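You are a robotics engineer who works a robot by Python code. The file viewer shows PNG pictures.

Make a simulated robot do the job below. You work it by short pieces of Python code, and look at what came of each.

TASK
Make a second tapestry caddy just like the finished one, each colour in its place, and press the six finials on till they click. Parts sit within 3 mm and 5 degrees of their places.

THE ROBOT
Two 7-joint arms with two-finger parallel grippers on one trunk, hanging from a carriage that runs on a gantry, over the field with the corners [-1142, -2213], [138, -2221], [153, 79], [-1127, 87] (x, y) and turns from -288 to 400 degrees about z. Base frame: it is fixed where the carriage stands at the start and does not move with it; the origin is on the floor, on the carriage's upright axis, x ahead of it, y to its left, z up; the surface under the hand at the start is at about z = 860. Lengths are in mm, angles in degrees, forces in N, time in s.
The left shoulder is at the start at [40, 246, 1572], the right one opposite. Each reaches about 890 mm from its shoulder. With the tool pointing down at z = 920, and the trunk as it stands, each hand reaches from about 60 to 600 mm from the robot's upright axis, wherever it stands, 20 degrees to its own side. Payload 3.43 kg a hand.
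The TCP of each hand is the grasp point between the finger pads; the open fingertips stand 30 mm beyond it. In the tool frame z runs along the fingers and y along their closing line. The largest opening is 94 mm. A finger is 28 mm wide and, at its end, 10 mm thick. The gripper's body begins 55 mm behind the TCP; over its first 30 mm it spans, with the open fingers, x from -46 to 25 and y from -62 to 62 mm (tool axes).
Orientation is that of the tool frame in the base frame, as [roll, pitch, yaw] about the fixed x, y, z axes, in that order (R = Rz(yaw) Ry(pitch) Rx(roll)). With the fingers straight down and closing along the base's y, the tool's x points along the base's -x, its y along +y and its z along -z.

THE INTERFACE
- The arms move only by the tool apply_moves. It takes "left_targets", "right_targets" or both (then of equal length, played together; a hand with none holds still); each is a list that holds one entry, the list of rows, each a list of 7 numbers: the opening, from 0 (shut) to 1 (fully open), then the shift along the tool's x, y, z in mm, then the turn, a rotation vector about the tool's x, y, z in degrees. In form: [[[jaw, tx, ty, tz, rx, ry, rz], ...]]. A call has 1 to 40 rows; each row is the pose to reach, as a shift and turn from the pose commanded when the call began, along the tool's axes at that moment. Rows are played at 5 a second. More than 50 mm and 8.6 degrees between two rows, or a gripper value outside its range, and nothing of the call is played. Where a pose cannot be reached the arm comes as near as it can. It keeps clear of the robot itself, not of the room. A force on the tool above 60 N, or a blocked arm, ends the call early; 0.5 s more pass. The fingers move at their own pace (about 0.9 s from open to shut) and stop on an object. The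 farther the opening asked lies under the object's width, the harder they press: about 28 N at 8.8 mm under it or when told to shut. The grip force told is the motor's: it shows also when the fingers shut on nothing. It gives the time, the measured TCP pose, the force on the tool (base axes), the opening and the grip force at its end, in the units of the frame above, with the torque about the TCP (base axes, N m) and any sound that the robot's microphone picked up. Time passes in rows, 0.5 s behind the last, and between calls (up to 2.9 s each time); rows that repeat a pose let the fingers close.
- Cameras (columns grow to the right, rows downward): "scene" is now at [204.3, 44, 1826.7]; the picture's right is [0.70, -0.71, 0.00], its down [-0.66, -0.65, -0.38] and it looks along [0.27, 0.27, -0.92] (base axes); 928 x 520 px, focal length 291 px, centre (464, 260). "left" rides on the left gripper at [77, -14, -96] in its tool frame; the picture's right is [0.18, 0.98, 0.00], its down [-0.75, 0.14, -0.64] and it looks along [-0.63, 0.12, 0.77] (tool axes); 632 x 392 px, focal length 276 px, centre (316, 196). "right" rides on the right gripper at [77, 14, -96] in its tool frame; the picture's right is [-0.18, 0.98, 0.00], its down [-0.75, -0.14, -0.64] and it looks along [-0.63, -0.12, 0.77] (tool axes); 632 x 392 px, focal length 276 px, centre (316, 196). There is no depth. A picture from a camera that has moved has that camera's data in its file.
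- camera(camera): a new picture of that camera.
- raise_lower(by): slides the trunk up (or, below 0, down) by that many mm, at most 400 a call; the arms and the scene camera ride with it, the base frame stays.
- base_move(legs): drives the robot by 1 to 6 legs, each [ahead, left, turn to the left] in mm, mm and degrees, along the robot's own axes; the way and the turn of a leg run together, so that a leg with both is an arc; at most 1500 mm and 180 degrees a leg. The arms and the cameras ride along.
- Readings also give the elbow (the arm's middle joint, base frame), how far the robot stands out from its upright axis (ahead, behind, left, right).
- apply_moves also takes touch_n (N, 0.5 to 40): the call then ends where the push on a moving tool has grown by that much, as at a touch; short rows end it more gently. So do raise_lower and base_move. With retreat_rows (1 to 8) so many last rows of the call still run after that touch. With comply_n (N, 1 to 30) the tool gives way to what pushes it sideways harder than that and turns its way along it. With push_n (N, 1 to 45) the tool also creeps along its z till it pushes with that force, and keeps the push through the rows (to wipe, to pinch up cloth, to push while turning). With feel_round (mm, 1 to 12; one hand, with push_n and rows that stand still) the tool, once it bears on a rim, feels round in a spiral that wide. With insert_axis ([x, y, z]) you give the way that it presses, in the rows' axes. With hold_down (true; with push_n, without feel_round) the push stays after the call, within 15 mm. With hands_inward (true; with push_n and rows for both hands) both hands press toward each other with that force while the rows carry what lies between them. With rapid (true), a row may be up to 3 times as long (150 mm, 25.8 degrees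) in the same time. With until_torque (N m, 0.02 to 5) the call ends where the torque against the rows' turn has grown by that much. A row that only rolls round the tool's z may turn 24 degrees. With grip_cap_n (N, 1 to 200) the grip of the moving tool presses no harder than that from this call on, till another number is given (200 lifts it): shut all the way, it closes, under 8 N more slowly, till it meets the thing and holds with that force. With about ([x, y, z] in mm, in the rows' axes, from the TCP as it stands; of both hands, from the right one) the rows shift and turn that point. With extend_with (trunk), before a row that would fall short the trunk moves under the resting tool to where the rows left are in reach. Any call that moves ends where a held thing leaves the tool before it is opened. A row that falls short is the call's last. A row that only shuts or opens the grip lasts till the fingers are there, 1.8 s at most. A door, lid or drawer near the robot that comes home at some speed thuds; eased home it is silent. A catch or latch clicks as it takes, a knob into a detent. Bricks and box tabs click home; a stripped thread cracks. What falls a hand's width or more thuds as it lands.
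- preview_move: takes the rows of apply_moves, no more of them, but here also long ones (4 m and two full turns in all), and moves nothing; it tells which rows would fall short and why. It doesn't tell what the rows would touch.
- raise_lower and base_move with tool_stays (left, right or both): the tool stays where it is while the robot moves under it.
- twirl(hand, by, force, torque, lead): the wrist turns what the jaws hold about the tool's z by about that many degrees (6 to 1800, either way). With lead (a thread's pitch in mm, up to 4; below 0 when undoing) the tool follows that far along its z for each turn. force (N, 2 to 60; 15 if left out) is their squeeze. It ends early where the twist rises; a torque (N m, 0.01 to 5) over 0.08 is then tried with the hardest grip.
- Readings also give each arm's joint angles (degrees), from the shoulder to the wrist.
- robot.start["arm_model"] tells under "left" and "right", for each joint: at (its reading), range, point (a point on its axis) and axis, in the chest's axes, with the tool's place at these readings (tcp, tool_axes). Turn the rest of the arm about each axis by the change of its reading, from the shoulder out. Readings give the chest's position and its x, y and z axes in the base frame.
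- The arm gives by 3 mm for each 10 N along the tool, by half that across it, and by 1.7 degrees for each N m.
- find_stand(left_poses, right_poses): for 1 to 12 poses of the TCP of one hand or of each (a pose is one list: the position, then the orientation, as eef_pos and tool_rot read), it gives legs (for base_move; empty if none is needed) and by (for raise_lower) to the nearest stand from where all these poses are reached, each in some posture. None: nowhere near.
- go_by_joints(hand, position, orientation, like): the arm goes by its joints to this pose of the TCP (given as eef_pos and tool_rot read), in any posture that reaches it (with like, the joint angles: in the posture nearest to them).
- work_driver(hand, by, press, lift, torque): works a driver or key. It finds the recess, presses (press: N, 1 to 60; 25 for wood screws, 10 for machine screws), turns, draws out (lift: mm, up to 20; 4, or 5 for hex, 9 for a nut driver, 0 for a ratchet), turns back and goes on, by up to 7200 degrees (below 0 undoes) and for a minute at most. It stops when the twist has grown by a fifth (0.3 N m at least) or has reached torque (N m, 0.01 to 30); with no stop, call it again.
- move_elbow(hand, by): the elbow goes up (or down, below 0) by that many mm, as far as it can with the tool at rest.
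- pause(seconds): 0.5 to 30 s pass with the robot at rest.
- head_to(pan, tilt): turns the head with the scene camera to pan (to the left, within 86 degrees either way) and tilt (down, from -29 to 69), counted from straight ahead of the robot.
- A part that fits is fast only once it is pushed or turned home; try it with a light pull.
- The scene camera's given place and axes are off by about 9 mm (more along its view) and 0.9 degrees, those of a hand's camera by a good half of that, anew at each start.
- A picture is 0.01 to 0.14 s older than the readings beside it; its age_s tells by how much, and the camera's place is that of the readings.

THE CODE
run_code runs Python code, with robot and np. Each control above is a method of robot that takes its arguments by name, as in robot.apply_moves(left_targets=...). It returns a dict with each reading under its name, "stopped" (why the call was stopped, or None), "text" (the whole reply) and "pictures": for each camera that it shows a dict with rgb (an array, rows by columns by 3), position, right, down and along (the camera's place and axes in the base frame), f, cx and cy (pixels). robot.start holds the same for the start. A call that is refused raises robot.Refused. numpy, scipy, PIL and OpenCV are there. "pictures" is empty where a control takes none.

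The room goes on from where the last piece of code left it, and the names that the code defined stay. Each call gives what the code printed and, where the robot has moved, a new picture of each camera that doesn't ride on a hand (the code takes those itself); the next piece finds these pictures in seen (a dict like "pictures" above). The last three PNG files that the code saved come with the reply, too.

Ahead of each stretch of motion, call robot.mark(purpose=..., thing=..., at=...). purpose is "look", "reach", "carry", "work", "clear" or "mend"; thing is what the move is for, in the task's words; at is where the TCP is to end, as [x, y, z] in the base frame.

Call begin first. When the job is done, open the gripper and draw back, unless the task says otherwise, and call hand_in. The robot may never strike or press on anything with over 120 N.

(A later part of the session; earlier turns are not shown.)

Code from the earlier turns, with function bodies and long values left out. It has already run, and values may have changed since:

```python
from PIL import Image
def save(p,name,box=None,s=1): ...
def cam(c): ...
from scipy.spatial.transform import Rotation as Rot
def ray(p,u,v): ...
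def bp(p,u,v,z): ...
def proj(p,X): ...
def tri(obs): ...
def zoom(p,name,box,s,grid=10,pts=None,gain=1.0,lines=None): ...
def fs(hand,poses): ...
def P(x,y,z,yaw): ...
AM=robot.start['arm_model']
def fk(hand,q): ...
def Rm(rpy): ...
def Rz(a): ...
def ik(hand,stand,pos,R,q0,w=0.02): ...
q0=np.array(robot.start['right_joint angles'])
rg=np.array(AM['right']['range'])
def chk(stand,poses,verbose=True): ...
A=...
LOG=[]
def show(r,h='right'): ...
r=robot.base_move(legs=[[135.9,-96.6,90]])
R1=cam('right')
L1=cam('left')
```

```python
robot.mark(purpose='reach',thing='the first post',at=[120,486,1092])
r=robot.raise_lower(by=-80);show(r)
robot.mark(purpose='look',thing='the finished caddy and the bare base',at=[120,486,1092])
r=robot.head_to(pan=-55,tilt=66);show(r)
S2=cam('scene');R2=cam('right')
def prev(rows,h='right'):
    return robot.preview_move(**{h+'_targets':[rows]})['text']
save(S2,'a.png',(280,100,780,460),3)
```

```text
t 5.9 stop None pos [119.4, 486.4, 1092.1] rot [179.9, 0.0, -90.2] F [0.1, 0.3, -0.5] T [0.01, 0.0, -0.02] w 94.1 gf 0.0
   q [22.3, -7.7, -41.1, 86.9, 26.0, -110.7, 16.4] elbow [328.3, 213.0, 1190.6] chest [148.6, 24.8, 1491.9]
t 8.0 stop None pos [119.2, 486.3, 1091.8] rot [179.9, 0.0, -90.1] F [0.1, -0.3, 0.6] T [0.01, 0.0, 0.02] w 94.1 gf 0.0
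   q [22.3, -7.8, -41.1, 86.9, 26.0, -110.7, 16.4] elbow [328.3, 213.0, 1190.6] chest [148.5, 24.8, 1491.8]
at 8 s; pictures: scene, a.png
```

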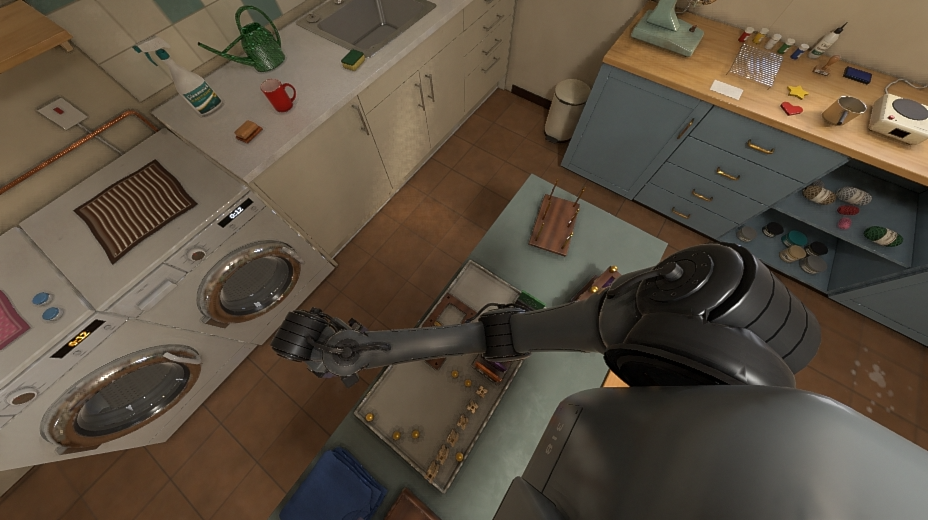

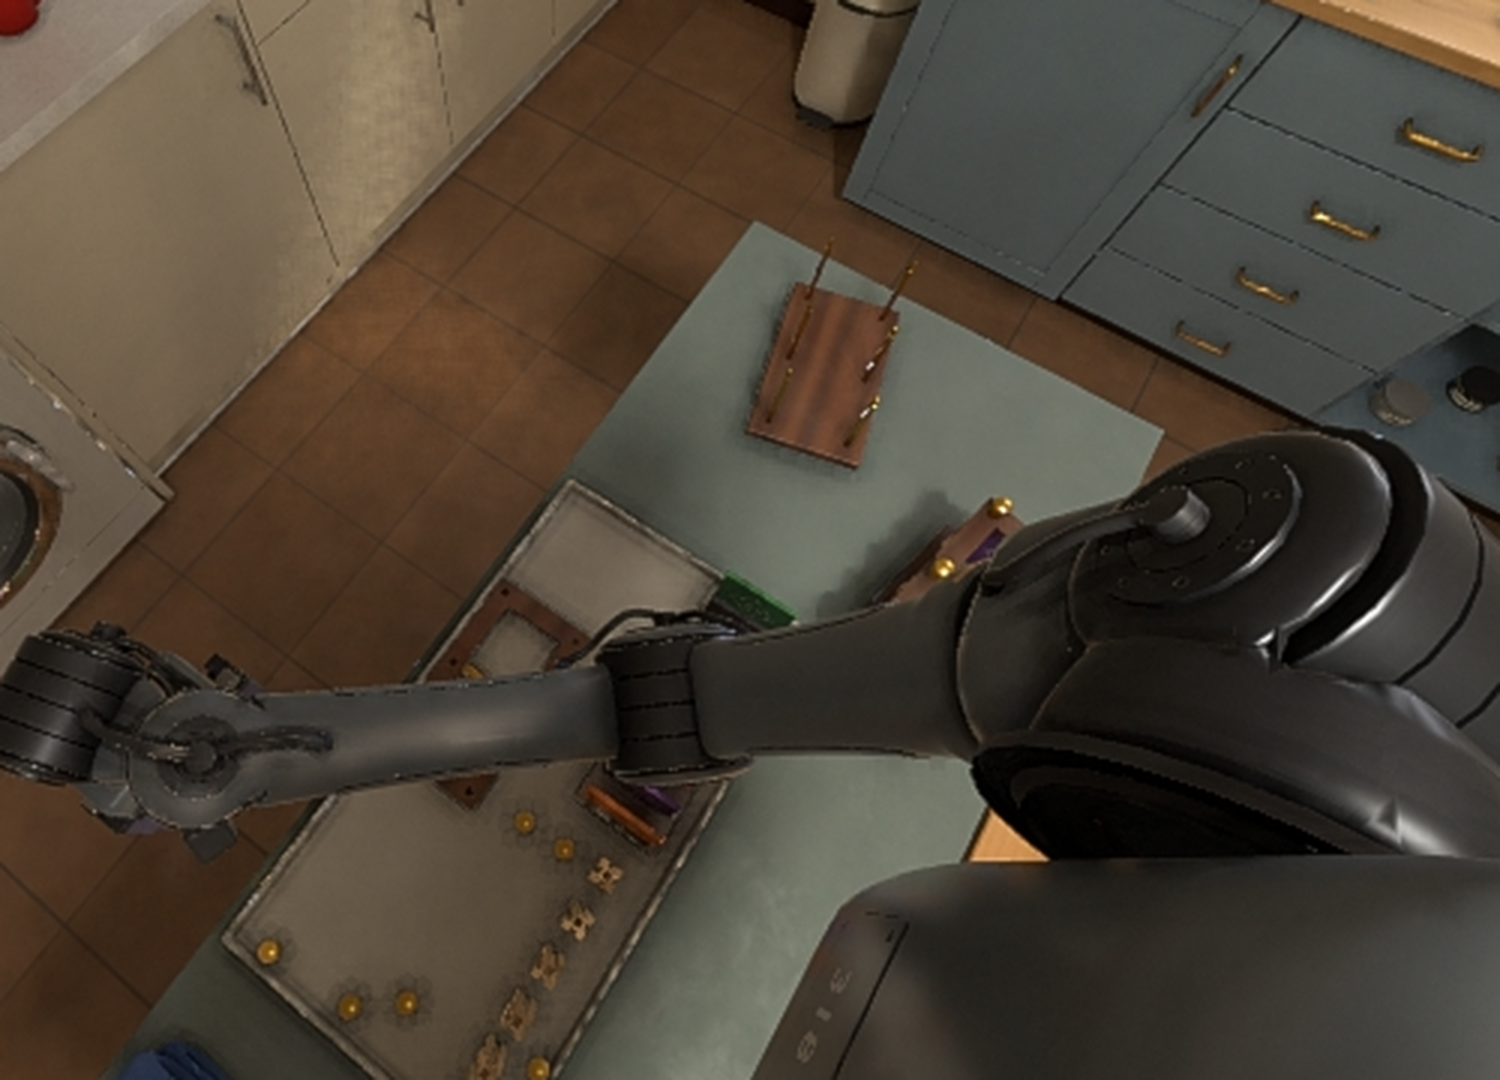

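```python
from scipy.interpolate import PchipInterpolator, CubicSpline
def Rdown(yaw): return Rm([180,0,yaw])
CMD=dict(p=np.array([119.3,486.4,1091.6]),R=Rdown(269.9),jaw=1.0)
def yaw_of(R): return np.degrees(np.arctan2(R[1,0],R[0,0]))
def mkrow(p,R,jaw,c=None):
    c=c or CMD
    return [float(np.clip(jaw,0,1))]+list(map(float,c['R'].T@(np.array(p)-c['p'])))+list(map(float,np.degrees(Rot.from_matrix(c['R'].T@R).as_rotvec())))
def plan(wps,vmax=44,wmax=7.5,acc=16,c=None,endv=None):
    """wps: list of (pos, yaw or R, jaw); smooth path through them -> list of (p,R,jaw)"""
    c=c or CMD
    Ps=[c['p']]+[np.array(w[0],float) for w in wps]
    Rs=[c['R']]+[(Rdown(w[1]) if np.ndim(w[1])==0 else w[1]) for w in wps]
    Js=[c['jaw']]+[w[2] for w in wps]
    # orientation as unwrapped yaw + small tilt
    ys=np.degrees(np.unwrap(np.radians([yaw_of(R) for R in Rs])))
    tl=[Rot.from_matrix(Rdown(y).T@R).as_rotvec() for y,R in zip(ys,Rs)]
    Y=np.c_[np.array(Ps),ys,np.array(tl),Js]
    d=np.maximum(np.linalg.norm(np.diff(Y[:,:3],axis=0),axis=1),np.abs(np.diff(ys))*vmax/wmax*0.5)+1e-3
    u=np.r_[0,np.cumsum(d)]
    f=PchipInterpolator(u,Y)
    uu=np.linspace(0,u[-1],1500);YY=f(uu)
    ds=np.maximum(np.linalg.norm(np.diff(YY[:,:3],axis=0),axis=1),np.hypot(np.diff(YY[:,3]),np.degrees(np.linalg.norm(np.diff(YY[:,4:7],axis=0),axis=1)))*vmax/wmax)+1e-6
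    s=np.r_[0,np.cumsum(ds)];sm=(s[1:]+s[:-1])/2
    v=np.minimum(vmax,np.minimum(np.sqrt(2*acc*sm),np.sqrt(2*acc*(s[-1]-sm))))
    t=np.r_[0,np.cumsum(ds/v)];n=max(1,int(np.ceil(t[-1])))
    out=[]
    for k in range(1,n+1):
        y=f(np.interp(t[-1]*k/n,t,uu))
        out.append((y[:3],Rdown(y[3])@Rot.from_rotvec(y[4:7]).as_matrix(),float(y[7])))
    return out
def rows_of(path): return [mkrow(*x) for x in path]
def run(path,**kw):
    r=robot.apply_moves(right_targets=[rows_of(path)],**kw)
    CMD.update(p=np.array(path[-1][0],float),R=path[-1][1],jaw=path[-1][2])
    show(r);print('   cmd',CMD['p'],round(yaw_of(CMD['R']),2),'meas-cmd',np.array(r['right_eef_pos'])-CMD['p'],'rows',len(path))
    extra=[l for l in r['text'].split('\n') if not l.startswith(('t:','left_','right_','trunk tr','robot x','stands out','chest','head pan'))]
    if extra: print('   TEXT',extra)
    return r
for name,w in dict(
 post6=[((225,182,1010),0,.5),((225,182,955),0,.5),((225,200,1010),0,.5),((400,330,1060),320,.5),((721,287,1090),284,.5)],
 post1=[((11,181,1010),0,.5),((11,181,955),0,.5),((11,220,1000),0,.5),((400,330,1060),320,.5)],
 post4=[((139,181,1010),0,.5),((139,181,955),0,.5)],
 far=[((600,400,1090),284,.5),((897,331,1090),284,.5),((897,331,955),284,.5)],
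 far2=[((600,400,1090),284,.5),((920,245,1090),284,.5),((920,245,955),284,.5)],
 f1=[((7,380,1000),330,.5),((7,380,900),330,.5)],
 f2=[((70,139,1000),0,.5),((70,139,900),0,.5)],
 ).items():
    pa=plan(w,vmax=49,wmax=8.5,acc=50);print(name,len(pa),prev(rows_of(pa)[:40]))
```

```text
post6 26 right hand would fall short: row 2, 3, 4, 5, 6, 7, 8, 9, 10, 11, 12, 13, 14, 15, 16, 17, 18, 19, 20, 21, 22, 23, 24, 25, 26 (row 2: the arm would meet the robot's body; short by 20.0 mm and 6.0 degrees; another posture of the arm reaches the last pose; with extend_with the robot looks for a place from which the rows are in reach)
post1 23 right hand would fall short: row 2, 3, 4, 5, 6, 7, 8, 9, 10, 11, 12, 13, 14, 15, 16, 17, 18, 19, 20, 21, 22, 23 (row 2: the arm would meet the robot's body; short by 8.0 mm and 2.0 degrees; another posture of the arm reaches the last pose; with extend_with the robot looks for a place from which the rows are in reach)
post4 13 right hand would fall short: row 2, 3, 4, 5, 6, 7, 8, 9, 10, 11, 12, 13 (row 2: the arm would meet the robot's body; short by 19.0 mm and 6.0 degrees; another posture of the arm reaches the last pose; with extend_with the robot looks for a place from which the rows are in reach)
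far 20 right hand would fall short: row 3, 4, 5, 6, 7, 8, 9, 10, 11, 12, 13, 14, 15, 16, 17, 18, 19, 20 (row 3: the arm would meet the robot's body; short by 24.0 mm and 1.0 degrees; another posture of the arm reaches the last pose; with extend_with the robot looks for a place from which the rows are in reach)
far2 21 right hand would fall short: row 3, 4, 5, 6, 7, 8, 9, 10, 11, 12, 13, 14, 15, 16, 17, 18, 19, 20, 21 (row 3: the arm would meet the robot's body; short by 24.0 mm and 1.0 degrees; another posture of the arm reaches the last pose; with extend_with the robot looks for a place from which the rows are in reach)
f1 11 right hand would fall short: row 2, 3, 4, 5, 6, 7, 8, 9, 10, 11 (row 2: the arm would meet the robot's body; short by 10.0 mm and 4.0 degrees; another posture of the arm reaches the last pose; with extend_with the robot looks for a place from which the rows are in reach)
f2 14 right hand would fall short: row 2, 3, 4, 5, 6, 7, 8, 9, 10, 11, 12, 13 (row 2: the arm would meet the robot's body; short by 11.0 mm and 3.0 degrees; another posture of the arm reaches the last pose; with extend_with the robot looks for a place from which the rows are in reach)
at 8 s; pictures: scene
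```

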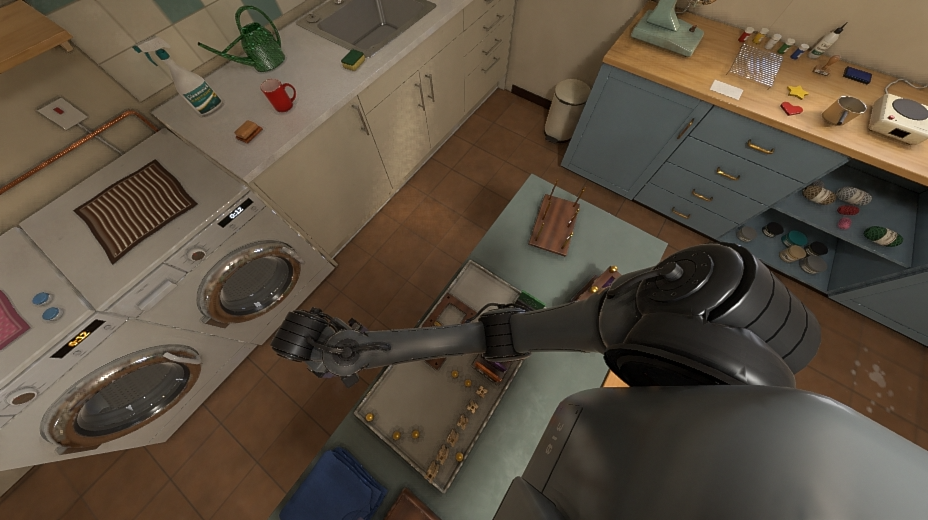

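```python
def pv(w,**k):
    pa=plan(w,**k);t=prev(rows_of(pa)[:40]);
    import re
    t=re.sub(r'; with extend_with.*','',t)
    return f'{len(pa)} rows: '+t
for name,w in dict(
 px=[((400,486,1091),270,1)],
 pxy=[((400,400,1091),270,1)],
 pxd=[((300,440,1020),270,1)],
 down=[((120,486,980),270,1)],
 my=[((120,400,1091),270,1)],
 rot=[((120,486,1091),330,1)],
 rotm=[((120,486,1091),200,1)],
 a=[((300,470,1040),270,1),((300,300,1030),300,1),((225,182,1020),0,1)],
 b=[((225,182,1020),180,1)],
 c=[((250,480,1020),250,1),((300,300,1020),210,1),((225,182,1020),180,1)],
 ).items():
    print(name,pv(w))
```

```text
px 10 rows: right hand would fall short: row 4, 5, 6, 7, 8, 9, 10 (row 4: the arm would meet the robot's body; short by 39.0 mm and 0.0 degrees; another posture of the arm reaches the last pose
pxy 10 rows: right hand would fall short: row 4, 6, 7, 8, 9, 10 (row 4: the arm would meet the robot's body; short by 20.0 mm and 0.0 degrees; another posture of the arm reaches the last pose
pxd 8 rows: every row is in reach
down 6 rows: right hand would fall short: row 4, 5, 6 (row 4: the arm would meet the robot's body; short by 24.0 mm and 0.0 degrees; another posture of the arm reaches the last pose
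my 5 rows: every row is in reach
rot 11 rows: right hand would fall short: row 3, 4, 5, 6, 7, 8, 9, 10, 11 (row 3: the arm would meet the robot's body; short by 0.0 mm and 3.0 degrees; another posture of the arm reaches the last pose
rotm 12 rows: every row is in reach
a 20 rows: right hand would fall short: row 7, 8, 9, 10, 11, 12, 13, 14, 15, 16, 17, 18, 19, 20 (row 7: the arm would meet the robot's body; short by 29.0 mm and 4.0 degrees; another posture of the arm reaches the last pose
b 15 rows: every row is in reach
c 16 rows: every row is in reach
at 8 s; pictures: scene
```

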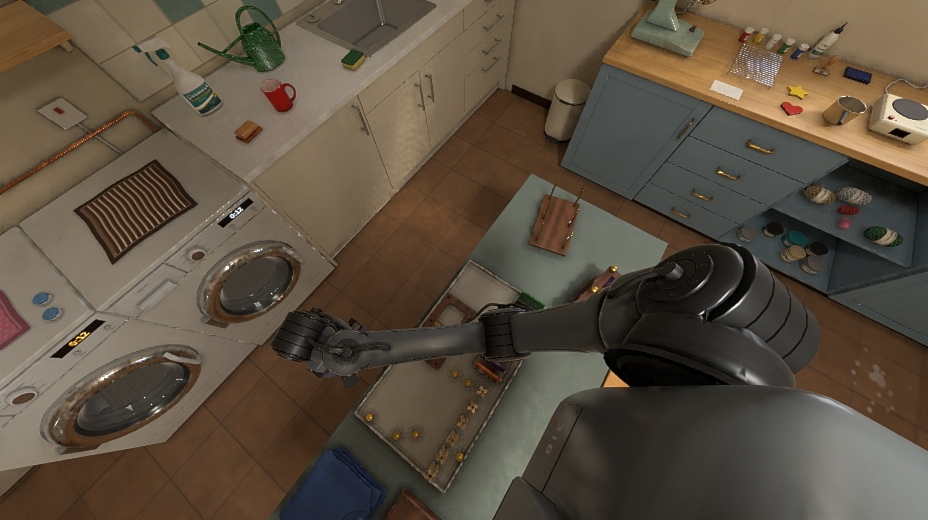

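```python
STAND=[148.3,24.3,1491.8,89.95]
def jac(q):
    m=AM['right'];R=np.eye(3);t=np.zeros(3);ps=[];axs=[]
    for a,p,ax,qq in zip(m['at'],m['point'],m['axis'],q):
        p=np.array(p);ax=np.array(ax)/np.linalg.norm(ax)
        ps.append(R@p+t);axs.append(R@ax)
        Ri=Rot.from_rotvec(ax*np.radians(qq-a)).as_matrix()
        t=t+R@(p-Ri@p);R=R@Ri
    tcp=R@np.array(m['tcp'])+t
    J=np.array([np.r_[np.cross(a,tcp-p)/1000,a] for p,a in zip(ps,axs)]).T
    return tcp,R@np.array(m['tool_axes']).T,np.array(ps),J
def sim(path,q,stand=None):
    st=stand or STAND;c=np.array(st[:3]);H=Rz(st[3]);q=np.array(q,float);out=[]
    for p,R,_ in path:
        pc=H.T@(p-c);Rc=H.T@R
        for it in range(14):
            tcp,Rq,ps,J=jac(q)
            e=np.r_[(pc-tcp)/1000,Rot.from_matrix(Rc@Rq.T).as_rotvec()]
            if np.linalg.norm(e)<2e-4:break
            dq=np.degrees(J.T@np.linalg.solve(J@J.T+1e-4*np.eye(6),e))
            free=~(((q>=rg[:,1]-.01)&(dq>0))|((q<=rg[:,0]+.01)&(dq<0)))
            if not free.all():
                J2=J*free;dq=np.degrees(J2.T@np.linalg.solve(J2@J2.T+1e-4*np.eye(6),e))
            m=np.abs(dq).max()
            if m>4:dq*=4/m
            q=np.clip(q+dq,rg[:,0],rg[:,1])
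        out.append((q.copy(),np.linalg.norm(e[:3])*1000,ps@H.T+c,ps))
    return out
qn=LOG[-1]['right_joint angles']
for name,w,bad in [('px',[((400,486,1091),270,1)],4),('pxd',[((300,440,1020),270,1)],0),('down',[((120,486,980),270,1)],4),('my',[((120,400,1091),270,1)],0),('rot',[((120,486,1091),330,1)],3),('b',[((225,182,1020),180,1)],0),('a',[((300,470,1040),270,1),((300,300,1030),300,1),((225,182,1020),0,1)],7)]:
    o=sim(plan(w),qn);print(name,bad)
    for i,(q,e,pw,pc) in enumerate(o[:(bad+1 if bad else 99)]): print('   ',i+1,q,'elb',pc[3].round(0),'wr',pc[5].round(0))
```

```text
px 4
    1 [  21.9   -7.   -40.6   88.    25.9 -111.1   15.9] elb [ 187. -185. -301.] wr [ 462.   22. -210.]
    2 [  20.8   -5.   -39.2   90.5   25.7 -111.9   14.5] elb [ 182. -197. -305.] wr [ 462.    2. -210.]
    3 [  19.    -2.   -36.5   94.3   25.3 -112.9   11.9] elb [ 174. -216. -311.] wr [ 462.  -31. -210.]
    4 [  16.9    1.   -32.6   98.    24.9 -113.8    8.3] elb [ 164. -235. -317.] wr [ 462.  -71. -210.]
    5 [  14.8    3.5  -28.3  100.9   24.6 -114.4    4.2] elb [ 153. -252. -321.] wr [ 462. -111. -211.]
pxd 0
    1 [  21.6   -7.   -40.8   88.    26.  -110.8   16. ] elb [ 185. -185. -302.] wr [ 460.   23. -213.]
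    2 [  19.7   -4.9  -39.9   90.4   25.9 -110.7   14.8] elb [ 176. -197. -308.] wr [ 456.    5. -220.]
    3 [  16.5   -1.8  -37.9   94.    25.9 -110.2   12.6] elb [ 160. -216. -317.] wr [ 448.  -25. -232.]
    4 [  12.6    1.3  -34.9   97.7   25.9 -109.1    9.5] elb [ 139. -236. -325.] wr [ 439.  -61. -246.]
    5 [   8.6    3.7  -31.1  100.5   25.8 -107.7    5.7] elb [ 117. -252. -331.] wr [ 430.  -97. -260.]
    6 [   5.2    5.2  -27.5  102.3   25.8 -106.2    2.1] elb [  99. -262. -335.] wr [ 422. -127. -272.]
    7 [   3.2    5.7  -25.   103.2   25.8 -105.2   -0.3] elb [  87. -267. -336.] wr [ 418. -145. -279.]
    8 [   2.6    5.9  -24.1  103.5   25.8 -104.8   -1.1] elb [  84. -268. -337.] wr [ 416. -151. -282.]
down 4
    1 [  21.9   -7.8  -40.9   86.4   26.  -109.8   16.2] elb [ 186. -180. -300.] wr [ 462.   29. -217.]
    2 [  20.7   -8.2  -40.4   84.3   26.  -107.    15.5] elb [ 180. -178. -302.] wr [ 462.   29. -235.]
    3 [  19.1   -9.   -39.3   80.5   25.9 -102.1   14.4] elb [ 171. -173. -305.] wr [ 462.   29. -266.]
    4 [ 17.8 -10.2 -37.7  76.2  25.4 -97.1  13.4] elb [ 164. -167. -307.] wr [ 462.   29. -297.]
    5 [ 17.2 -11.  -36.5  73.3  25.  -93.9  12.9] elb [ 161. -163. -307.] wr [ 462.   29. -315.]
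my 0
    1 [  21.6   -7.1  -41.9   88.5   26.2 -111.3   17. ] elb [ 184. -184. -302.] wr [ 455.   29. -210.]
    2 [  19.7   -5.3  -44.3   92.4   26.8 -112.5   18.6] elb [ 174. -193. -308.] wr [ 434.   29. -210.]
    3 [  17.2   -2.7  -47.8   98.    27.5 -114.    21.4] elb [ 160. -207. -316.] wr [ 404.   29. -211.]
    4 [  15.7   -0.9  -50.2  101.4   28.  -114.9   23.4] elb [ 151. -217. -320.] wr [ 383.   29. -211.]
    5 [  14.8   -0.5  -50.4  102.6   26.9 -115.    24.8] elb [ 146. -219. -322.] wr [ 376.   29. -211.]
rot 3
    1 [  22.2   -7.8  -40.9   87.1   25.4 -110.8   15.4] elb [ 188. -180. -299.] wr [ 462.   29. -210.]
    2 [  21.9   -8.   -40.3   87.2   23.9 -110.7   12.4] elb [ 186. -179. -300.] wr [ 462.   29. -210.]
    3 [  21.4   -8.3  -39.3   87.5   21.3 -110.5    7.6] elb [ 184. -178. -301.] wr [ 462.   29. -210.]
    4 [  20.9   -8.7  -38.2   87.7   18.4 -110.3    2.2] elb [ 181. -176. -301.] wr [ 462.   29. -210.]
b 0
    1 [  21.8   -7.1  -41.8   88.1   26.7 -111.1   17.7] elb [ 185. -184. -301.] wr [ 457.   28. -211.]
    2 [  20.4   -5.2  -43.6   90.9   28.7 -111.8   21.5] elb [ 178. -194. -307.] wr [ 443.   23. -215.]
    3 [  18.3   -2.2  -46.5   95.2   31.7 -112.7   27.8] elb [ 166. -211. -314.] wr [ 421.   15. -220.]
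    4 [  16.3    1.3  -49.7   99.8   35.  -113.4   35.1] elb [ 155. -230. -320.] wr [ 397.    7. -226.]
    5 [  14.5    4.8  -53.   104.    38.1 -113.8   42.8] elb [ 143. -250. -324.] wr [ 372.   -2. -231.]
    6 [  13.     8.3  -56.3  107.9   41.  -113.8   50.9] elb [ 133. -269. -326.] wr [ 347.  -11. -237.]
    7 [  11.6   11.7  -59.7  111.6   43.6 -113.5   59.3] elb [ 123. -289. -327.] wr [ 322.  -19. -243.]
    8 [  10.5   15.2  -63.2  115.1   46.  -112.7   68. ] elb [ 115. -308. -326.] wr [ 298.  -28. -249.]
    9 [   9.4   18.5  -66.8  118.2   48.2 -111.6   77. ] elb [ 106. -327. -324.] wr [ 273.  -36. -255.]
    10 [   8.6   21.8  -70.6  121.1   50.1 -110.1   86.3] elb [  99. -345. -320.] wr [ 248.  -45. -261.]
    11 [   7.9   25.   -74.6  123.7   51.6 -108.1   96. ] elb [  92. -362. -316.] wr [ 224.  -54. -266.]
    12 [   7.5   28.1  -78.9  126.    52.9 -105.8  106. ] elb [  87. -379. -310.] wr [ 199.  -62. -272.]
    13 [   7.4   30.7  -83.1  127.8   53.8 -103.5  115.4] elb [  83. -392. -304.] wr [ 177.  -70. -277.]
    14 [   7.4   32.3  -85.8  128.8   54.1 -101.9  121.3] elb [  81. -401. -300.] wr [ 163.  -75. -281.]
    15 [   7.4   32.8  -86.8  129.1   54.3 -101.3  123.5] elb [  81. -404. -299.] wr [ 158.  -77. -282.]
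a 7
    1 [  21.7   -6.9  -40.5   87.9   25.9 -110.8   15.8] elb [ 186. -185. -301.] wr [ 462.   21. -212.]
    2 [  20.1   -4.8  -38.8   90.1   25.7 -110.8   14. ] elb [ 178. -198. -307.] wr [ 462.   -1. -218.]
    3 [  17.4   -1.8  -35.6   93.3   25.4 -110.4   10.8] elb [ 165. -217. -315.] wr [ 461.  -38. -228.]
    4 [  14.3    1.   -31.4   96.2   25.  -109.7    6.7] elb [ 150. -236. -322.] wr [ 459.  -79. -238.]
    5 [  11.1    3.1  -26.7   98.5   24.7 -108.7    2.3] elb [ 133. -251. -327.] wr [ 455. -119. -250.]
    6 [   6.8    4.8  -23.   101.4   24.5 -107.2   -1.6] elb [ 108. -263. -333.] wr [ 440. -151. -263.]
    7 [   0.4    7.3  -24.5  108.7   23.4 -107.4   -4.2] elb [  71. -276. -338.] wr [ 398. -151. -267.]
    8 [  -5.9    9.8  -25.9  115.4   21.9 -106.9   -7.3] elb [  34. -291. -337.] wr [ 356. -151. -268.]
at 8 s; pictures: none, as the robot has not moved
```

```python
import re
def pvl(w,q=None,showq=True):
    rows=[];c=CMD
    pa=[(np.array(x[0],float),Rdown(x[1]),1.) for x in w]
    t=prev([mkrow(*x) for x in pa]);t=re.sub(r'; with extend_with.*','',t)
    print(t)
    if showq:
        q=np.array(q if q is not None else LOG[-1]['right_joint angles']);pp=(c['p'],yaw_of(c['R']))
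        for i,x in enumerate(w):
            dy=(x[1]-pp[1]+180)%360-180
            seg=[(pp[0]+(np.array(x[0])-pp[0])*s,Rdown(pp[1]+dy*s),1) for s in np.linspace(0,1,11)[1:]]
            o=sim(seg,q);q=o[-1][0];pp=(np.array(x[0],float),x[1])
            print('   ',i+1,x,q.round(0),'err',round(o[-1][1],1),'elb',o[-1][2][3].round(0))
intro=[((200,400,1020),270),((225,290,1005),320),((225,182,1010),0)]
pvl(intro+[((225,182,955),0),((225,200,1010),0),((330,330,1040),330),((600,350,1070),295),((721,287,1088),284),((897,331,1088),284),((897,331,955),284),((897,331,1050),284)])
pvl(intro+[((139,181,1010),0),((139,181,955),0),((139,181,1010),0),((11,181,1010),0),((11,181,955),0)])
```

```text
right hand would fall short: row 2, 3, 4 (row 2: the arm would meet the robot's body; short by 62.0 mm and 27.0 degrees; another posture of the arm reaches the last pose
    1 ((200, 400, 1020), 270) [   5.    5.  -41.  103.   28. -105.   13.] err 0.0 elb [ 405.  115. 1156.]
    2 ((225, 290, 1005), 320) [ -12.   14.  -41.  119.   13. -101.  -20.] err 0.0 elb [ 458.   16. 1161.]
    3 ((225, 182, 1010), 0) [-20.  26. -51. 129.   0. -97. -35.] err 0.0 elb [ 523.  -25. 1189.]
    4 ((225, 182, 955), 0) [-20.  26. -51. 120.   0. -88. -35.] err 0.0 elb [ 521.  -24. 1188.]
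    5 ((225, 200, 1010), 0) [-20.  23. -47. 128.  -0. -97. -39.] err 0.1 elb [ 508.  -27. 1184.]
    6 ((330, 330, 1040), 330) [ -17.   10.  -18.  125.   12. -106.  -52.] err 0.0 elb [ 442.   -7. 1162.]
    7 ((600, 350, 1070), 295) [  -8.    7.   25.  116.   25. -113.  -72.] err 0.0 elb [ 448.   44. 1156.]
    8 ((721, 287, 1088), 284) [  -2.    7.   49.  111.   15. -115.  -77.] err 0.1 elb [ 459.   71. 1158.]
    9 ((897, 331, 1088), 284) [  16.   29.   54.   70.   11. -104.  -84.] err 0.1 elb [ 582.  161. 1225.]
    10 ((897, 331, 955), 284) [ 19.  29.  57.  47.   9. -81. -85.] err 0.0 elb [ 583.  173. 1230.]
    11 ((897, 331, 1050), 284) [ 16.  28.  55.  65.  11. -98. -85.] err 0.1 elb [ 578.  162. 1222.]
right hand would fall short: row 2, 3, 4, 6 (row 2: the arm would meet the robot's body; short by 62.0 mm and 27.0 degrees; another posture of the arm reaches the last pose
    1 ((200, 400, 1020), 270) [   5.    5.  -41.  103.   28. -105.   13.] err 0.0 elb [ 405.  115. 1156.]
    2 ((225, 290, 1005), 320) [ -12.   14.  -41.  119.   13. -101.  -20.] err 0.0 elb [ 458.   16. 1161.]
    3 ((225, 182, 1010), 0) [-20.  26. -51. 129.   0. -97. -35.] err 0.0 elb [ 523.  -25. 1189.]
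    4 ((139, 181, 1010), 0) [  -9.   17.  -63.  120.   -3. -101.  -23.] err 0.0 elb [ 465.   27. 1161.]
    5 ((139, 181, 955), 0) [ -9.  17. -63. 111.  -3. -92. -23.] err 0.0 elb [ 468.   29. 1161.]
    6 ((139, 181, 1010), 0) [  -9.   17.  -63.  120.   -3. -101.  -23.] err 0.0 elb [ 465.   27. 1161.]
    7 ((11, 181, 1010), 0) [   0.   -2.  -72.  101.   -3. -102.  -15.] err 0.0 elb [ 354.   74. 1154.]
    8 ((11, 181, 955), 0) [  0.  -1. -72.  92.  -2. -94. -15.] err 0.0 elb [ 358.   75. 1154.]
at 8 s; pictures: scene
```

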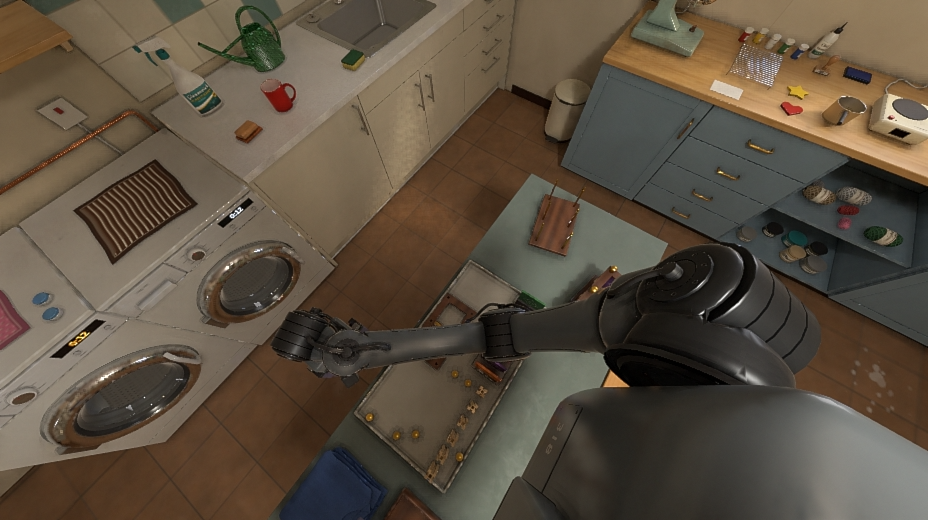

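```python
def fails(t):
    m=re.search(r'fall short: row ([\d, ]+)',t)
    return [int(x) for x in m.group(1).split(',')] if m else []
def simw(w,q=None):
    q=np.array(q if q is not None else LOG[-1]['right_joint angles']);pp=(CMD['p'],yaw_of(CMD['R']));res=[]
    for x in w:
        dy=(x[1]-pp[1]+180)%360-180
        n=int(max(2,np.linalg.norm(np.array(x[0])-pp[0])/30,abs(dy)/5))
        seg=[(pp[0]+(np.array(x[0])-pp[0])*s,Rdown(pp[1]+dy*s),1) for s in np.linspace(0,1,n+1)[1:]]
        o=sim(seg,q);q=o[-1][0];pp=(np.array(x[0],float),x[1]);res.append(o[-1])
    return res
def pvw(w): return prev([mkrow(np.array(x[0],float),Rdown(x[1]),1.) for x in w])
for z in (1060,1020,990,960):
    w=[((300,430,z),245)]+[((300,430,z),y) for y in range(250,375,5)]
    t=pvw(w);f=fails(t);o=simw(w)
    print(z,f,t[t.find('('):t.find('(')+90] if f else t)
    if f: print('    first fail',o[f[0]-1][0],' last',o[f[-1]-1][0])
    else: print(o[0][0],o[-1][0])
```

```text
1060 [7, 8, 9, 10, 11, 12, 13, 14, 15, 16, 17, 18, 19, 20, 21, 22, 23, 24, 25, 26] (row 7: the arm would meet the robot's body; short by 0.0 mm and 5.0 degrees; another post
    first fail [   3.6    8.9  -26.5  110.2   26.8 -111.6   -4. ]  last [  -0.7   -1.   -13.1  111.    -3.4 -110.5  -83.8]
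1020 [6, 10, 11, 12, 13, 14, 15, 16, 17, 18, 19, 20, 21, 22, 23, 24, 25, 26] (row 6: the arm would meet the robot's body; short by 0.0 mm and 4.0 degrees; another post
    first fail [   1.4    6.9  -25.1  105.1   27.1 -105.    -1.2]  last [  -2.3   -2.1  -10.7  105.9  -10.1 -104.3  -79.6]
990 [] every row is in reach
[   1.4    6.2  -26.7  100.1   35.8 -100.6   16.3] [ -2.7  -2.2  -9.3 101.6 -15.6 -99.6 -75.4]
960 [] every row is in reach
[  0.1   3.2 -24.   95.5  34.9 -95.2  14.3] [ -2.4  -1.4  -8.7  96.7 -21.2 -94.9 -70.3]
at 8 s; pictures: scene
```

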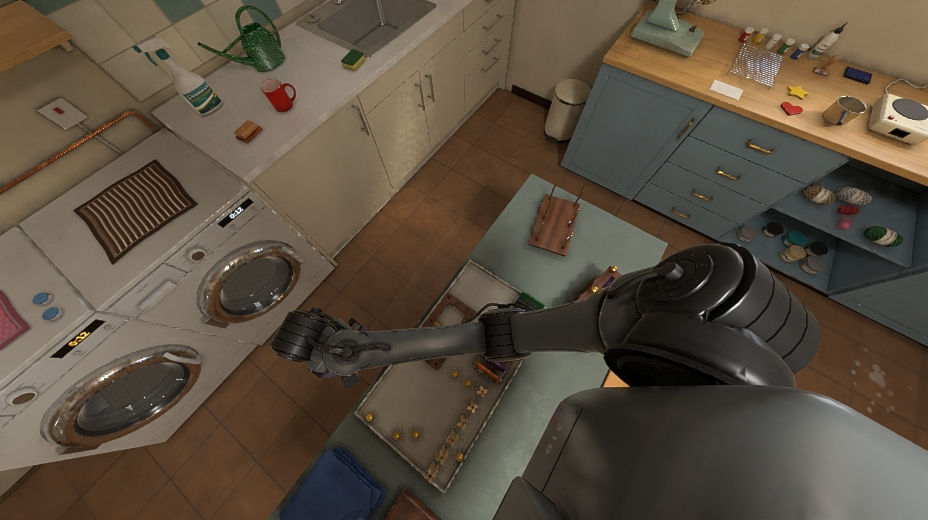

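```python
def rep(w,show_all=False):
    t=pvw(w);f=fails(t);o=simw(w)
    print(re.sub(r'; with extend_with.*','',t))
    for i,(x,oo) in enumerate(zip(w,o)):
        if show_all or (i+1) in f: print('   ',i+1,'*' if i+1 in f else ' ',x,oo[0].round(0),'err',round(oo[1],1),'elb',oo[2][3].round(0))
intro=[((220,430,1000),262),((270,350,990),310),((245,230,995),355),((225,182,1000),0)]
out=[((330,320,1020),345),((480,340,1050),320),((620,340,1080),295)]
rep(intro+[((225,182,955),0),((225,200,1000),0)]+out+[((721,287,1088),284),((897,331,1088),284),((897,331,955),284),((897,331,1040),284)],True)
for x in (182,139,96,53,11):
    print(x);rep(intro+[((x,182,995),0),((x,182,955),0),((x,200,985),0),((x+100,290,1000),0)]+out+[((744,200,1088),284)])
```

```text
every row is in reach
    1   ((220, 430, 1000), 262) [   6.    3.  -36.   97.   30. -101.   14.] err 0.0 elb [ 394.  123. 1157.]
    2   ((270, 350, 990), 310) [-11.   8. -28. 112.  12. -99. -24.] err 0.0 elb [ 428.   26. 1155.]
    3   ((245, 230, 995), 355) [-23.  19. -37. 125.  -2. -96. -42.] err 0.0 elb [ 485.  -41. 1181.]
    4   ((225, 182, 1000), 0) [-21.  25. -48. 128.  -4. -95. -33.] err 0.0 elb [ 518.  -31. 1189.]
    5   ((225, 182, 955), 0) [-20.  25. -49. 120.  -5. -88. -32.] err 0.0 elb [ 519.  -26. 1188.]
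    6   ((225, 200, 1000), 0) [-22.  22. -45. 126.  -5. -96. -36.] err 0.0 elb [ 502.  -34. 1184.]
    7   ((330, 320, 1020), 345) [ -21.    6.  -14.  124.    2. -102.  -62.] err 0.0 elb [ 422.  -28. 1165.]
    8   ((480, 340, 1050), 320) [ -17.    0.   12.  124.   11. -108.  -72.] err 0.1 elb [ 402.   -3. 1158.]
    9   ((620, 340, 1080), 295) [  -7.    5.   31.  117.   18. -114.  -72.] err 0.0 elb [ 439.   52. 1155.]
    10   ((721, 287, 1088), 284) [  -2.    7.   49.  111.   15. -115.  -77.] err 0.0 elb [ 458.   71. 1158.]
    11   ((897, 331, 1088), 284) [  16.   29.   55.   70.   11. -104.  -84.] err 0.0 elb [ 582.  161. 1225.]
    12   ((897, 331, 955), 284) [ 19.  29.  57.  47.   9. -81. -84.] err 0.0 elb [ 583.  173. 1230.]
    13   ((897, 331, 1040), 284) [ 17.  28.  55.  64.  11. -96. -85.] err 0.0 elb [ 577.  163. 1222.]
182
every row is in reach
139
every row is in reach
96
every row is in reach
53
every row is in reach
11
every row is in reach
at 8 s; pictures: scene
```

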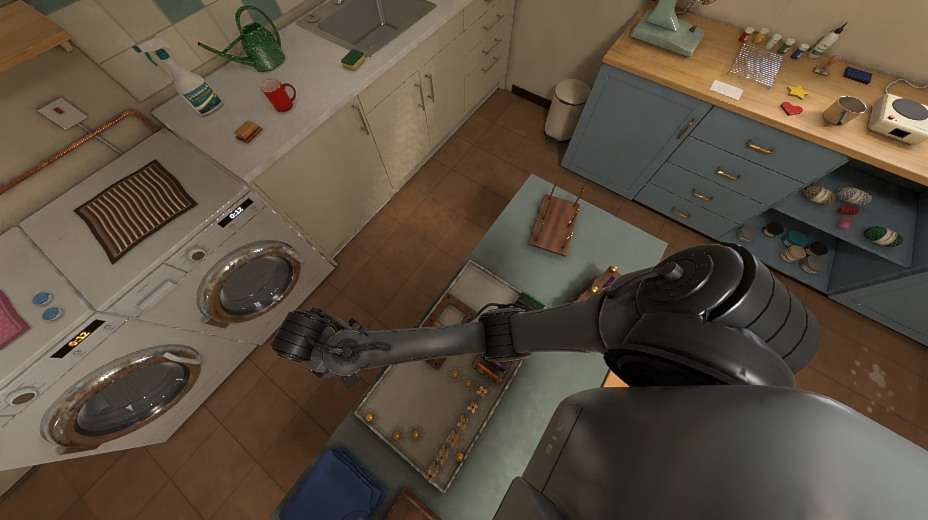

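```python
PICS={}
def snap(name,r=None):
    res=robot.camera(camera='right');p=res['pictures']['right']
    p=dict(p);p['cmd_p']=CMD['p'].copy();p['cmd_R']=CMD['R'].copy();p['jaw']=CMD['jaw']
    rr=res if 'right_eef_pos' in res else LOG[-1]
    p['tcp']=np.array(rr['right_eef_pos']);p['rot']=np.array(rr['right_tool_rot']);p['w']=rr['right_grip_width'];p['q']=np.array(rr['right_joint angles'])
    PICS[name]=p;Image.fromarray(p['rgb']).save(f'pic_{name}.png');return p
def go(w,**k):
    kw={a:k.pop(a) for a in list(k) if a not in('vmax','wmax','acc')}
    pa=plan(w,**k);assert len(pa)<=40,len(pa)
    t=prev(rows_of(pa))
    if fails(t): raise Exception(t)
    return run(pa,**kw)
snap('r2')
robot.mark(purpose='reach',thing='the first post',at=[226,182,955])
go([((220,430,1000),262,.8),((268,340,990),308,.55)])
p=snap('a1');save(p,'a.png',None,2)
go([((245,235,995),352,.5),((228,183,1000),0,.5)])
p=snap('a2');save(p,'b.png',None,2)
```

```text
t 11.7 stop None pos [268.8, 340.8, 990.4] rot [-179.9, -0.1, -51.9] F [0.3, 0.2, 0.2] T [0.01, 0.01, 0.01] w 51.8 gf 0.1
   q [-12.0, 9.1, -28.8, 113.4, 12.2, -98.8, -20.1] elbow [436.3, 20.3, 1155.6] chest [148.5, 24.8, 1491.8]
   cmd [268. 340. 990.] -52.0 meas-cmd [0.8 0.8 0.4] rows 13
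   TEXT ["right joints allow a turn about the tool's z of: [230.0, -190.0]"]
t 14.3 stop None pos [228.6, 181.9, 999.5] rot [-180.0, 0.0, 0.0] F [0.0, -0.3, 0.2] T [0.02, 0.0, -0.01] w 47.7 gf 0.0
   q [-22.3, 24.9, -46.5, 127.7, -6.2, -94.8, -32.4] elbow [516.2, -36.1, 1191.8] chest [148.6, 24.7, 1491.8]
   cmd [ 228.  183. 1000.] -0.0 meas-cmd [ 0.6 -1.1 -0.5] rows 10
   TEXT ["right joints allow a turn about the tool's z of: [240.0, -170.0]"]
at 14 s; pictures: scene, a.png, pic_a2.png, b.png
```

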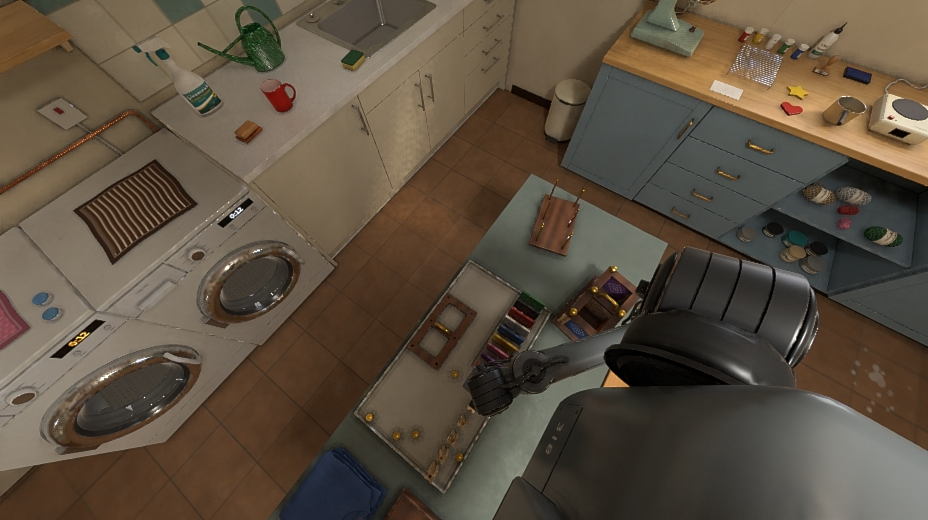

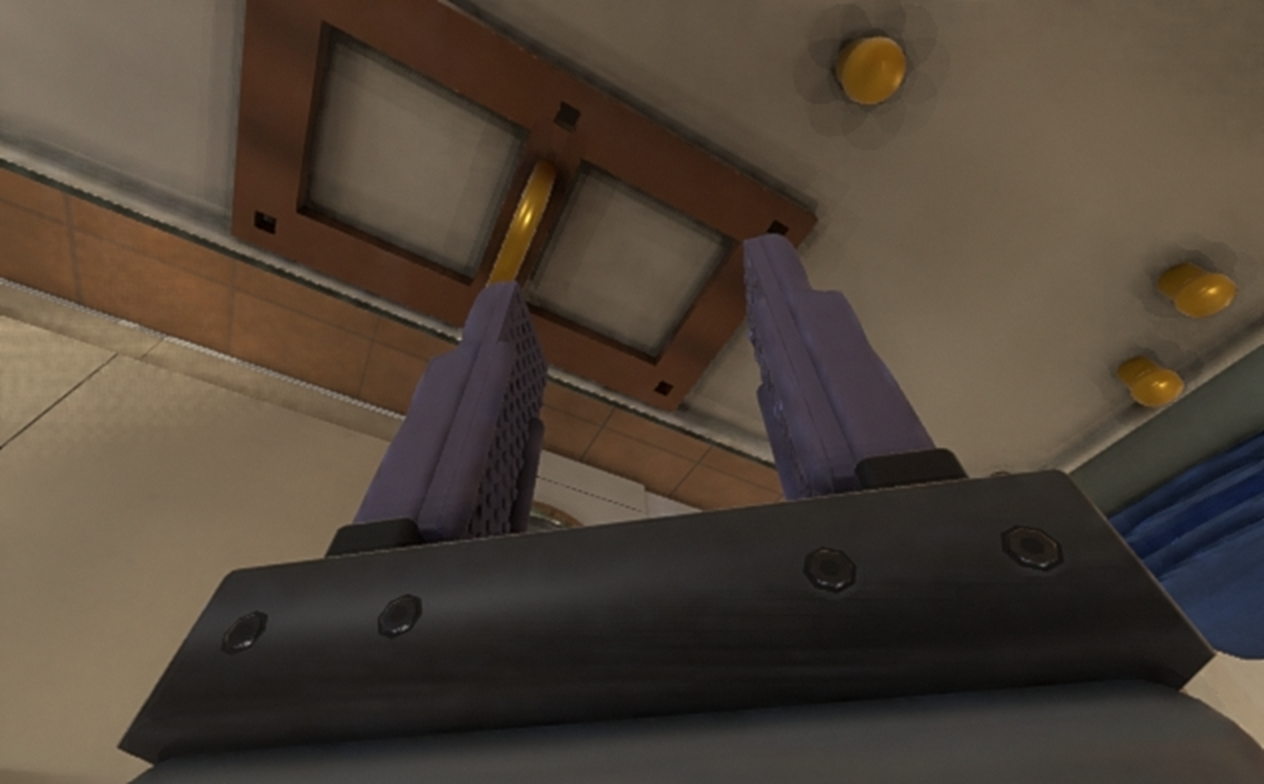

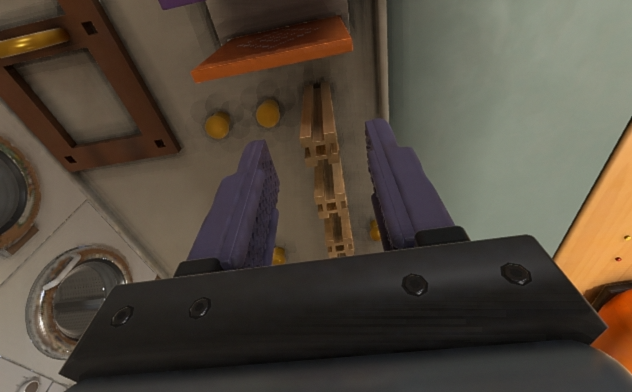

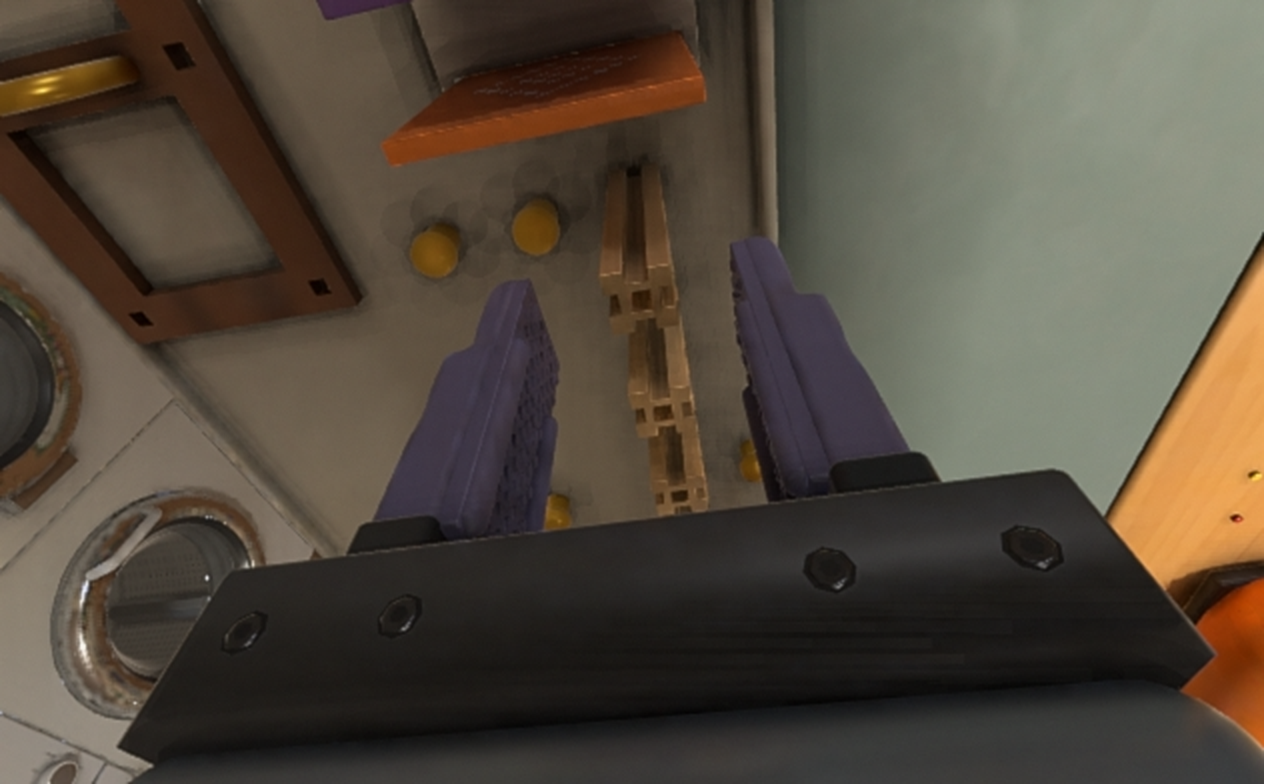

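```python
res=robot.camera(camera='right');print(res.keys());print(res['text'])
ims=[cam('right') for i in range(6)]
A=np.array([i['rgb'] for i in ims],float);print('noise',A.std(0).mean(),[i['position'] for i in ims[:3]])
def snap(name,n=6):
    res=robot.camera(camera='right');p=dict(res['pictures']['right'])
    acc=p['rgb'].astype(float)
    for i in range(n-1): acc=acc+cam('right')['rgb']
    p['img']=acc/n;p['rgb']=np.round(acc/n).astype(np.uint8)
    p['cmd_p']=CMD['p'].copy();p['cmd_R']=CMD['R'].copy();p['jaw']=CMD['jaw']
    rr=res if 'right_eef_pos' in res else LOG[-1]
    p['tcp']=np.array(rr['right_eef_pos']);p['rot']=np.array(rr['right_tool_rot']);p['w']=rr['right_grip_width'];p['q']=np.array(rr['right_joint angles'])
    PICS[name]=p;np.save(f'pic_{name}.npy',p['rgb']);return p
p=snap('a2')
for k in ('r2','a1','a2'):
    q=PICS[k];Rt=Rm(q['rot']);print(k,Rt.T@(q['position']-q['tcp']),q['cmd_R'].T@(q['position']-q['cmd_p']),np.round(Rt.T@np.c_[q['right'],q['down'],q['along']],4).tolist())
zoom(p,'a.png',(280,70,375,265),7,gain=1.6)
zoom(p,'b.png',(0,0,200,190),6,gain=1.8)
zoom(PICS['a1'],'c.png',(105,0,425,215),4,gain=1.8)
```

```text
dict_keys(['stopped', 'text', 'taken', 'pictures'])
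taken
noise 2.214884070847916 [array([ 304.9,  168.1, 1094.2]), array([ 304.9,  168.1, 1094.2]), array([ 304.9,  168.1, 1094.2])]
r2 [ 76.9  14.4 -96.3] [ 77.   14.4 -96.5] [[-0.1836, -0.7534, -0.6314], [0.983, -0.1394, -0.1195], [0.002, -0.6426, 0.7662]]
a1 [ 76.   16.1 -95.6] [ 75.7  15.  -96.1] [[-0.1835, -0.7548, -0.6298], [0.983, -0.1408, -0.1178], [0.0003, -0.6408, 0.7678]]
a2 [ 76.3  13.8 -94.7] [ 76.9  14.9 -94.2] [[-0.1883, -0.7524, -0.6313], [0.9821, -0.1446, -0.1206], [-0.0006, -0.6427, 0.7661]]
at 14 s; pictures: a.png, b.png, c.png
```

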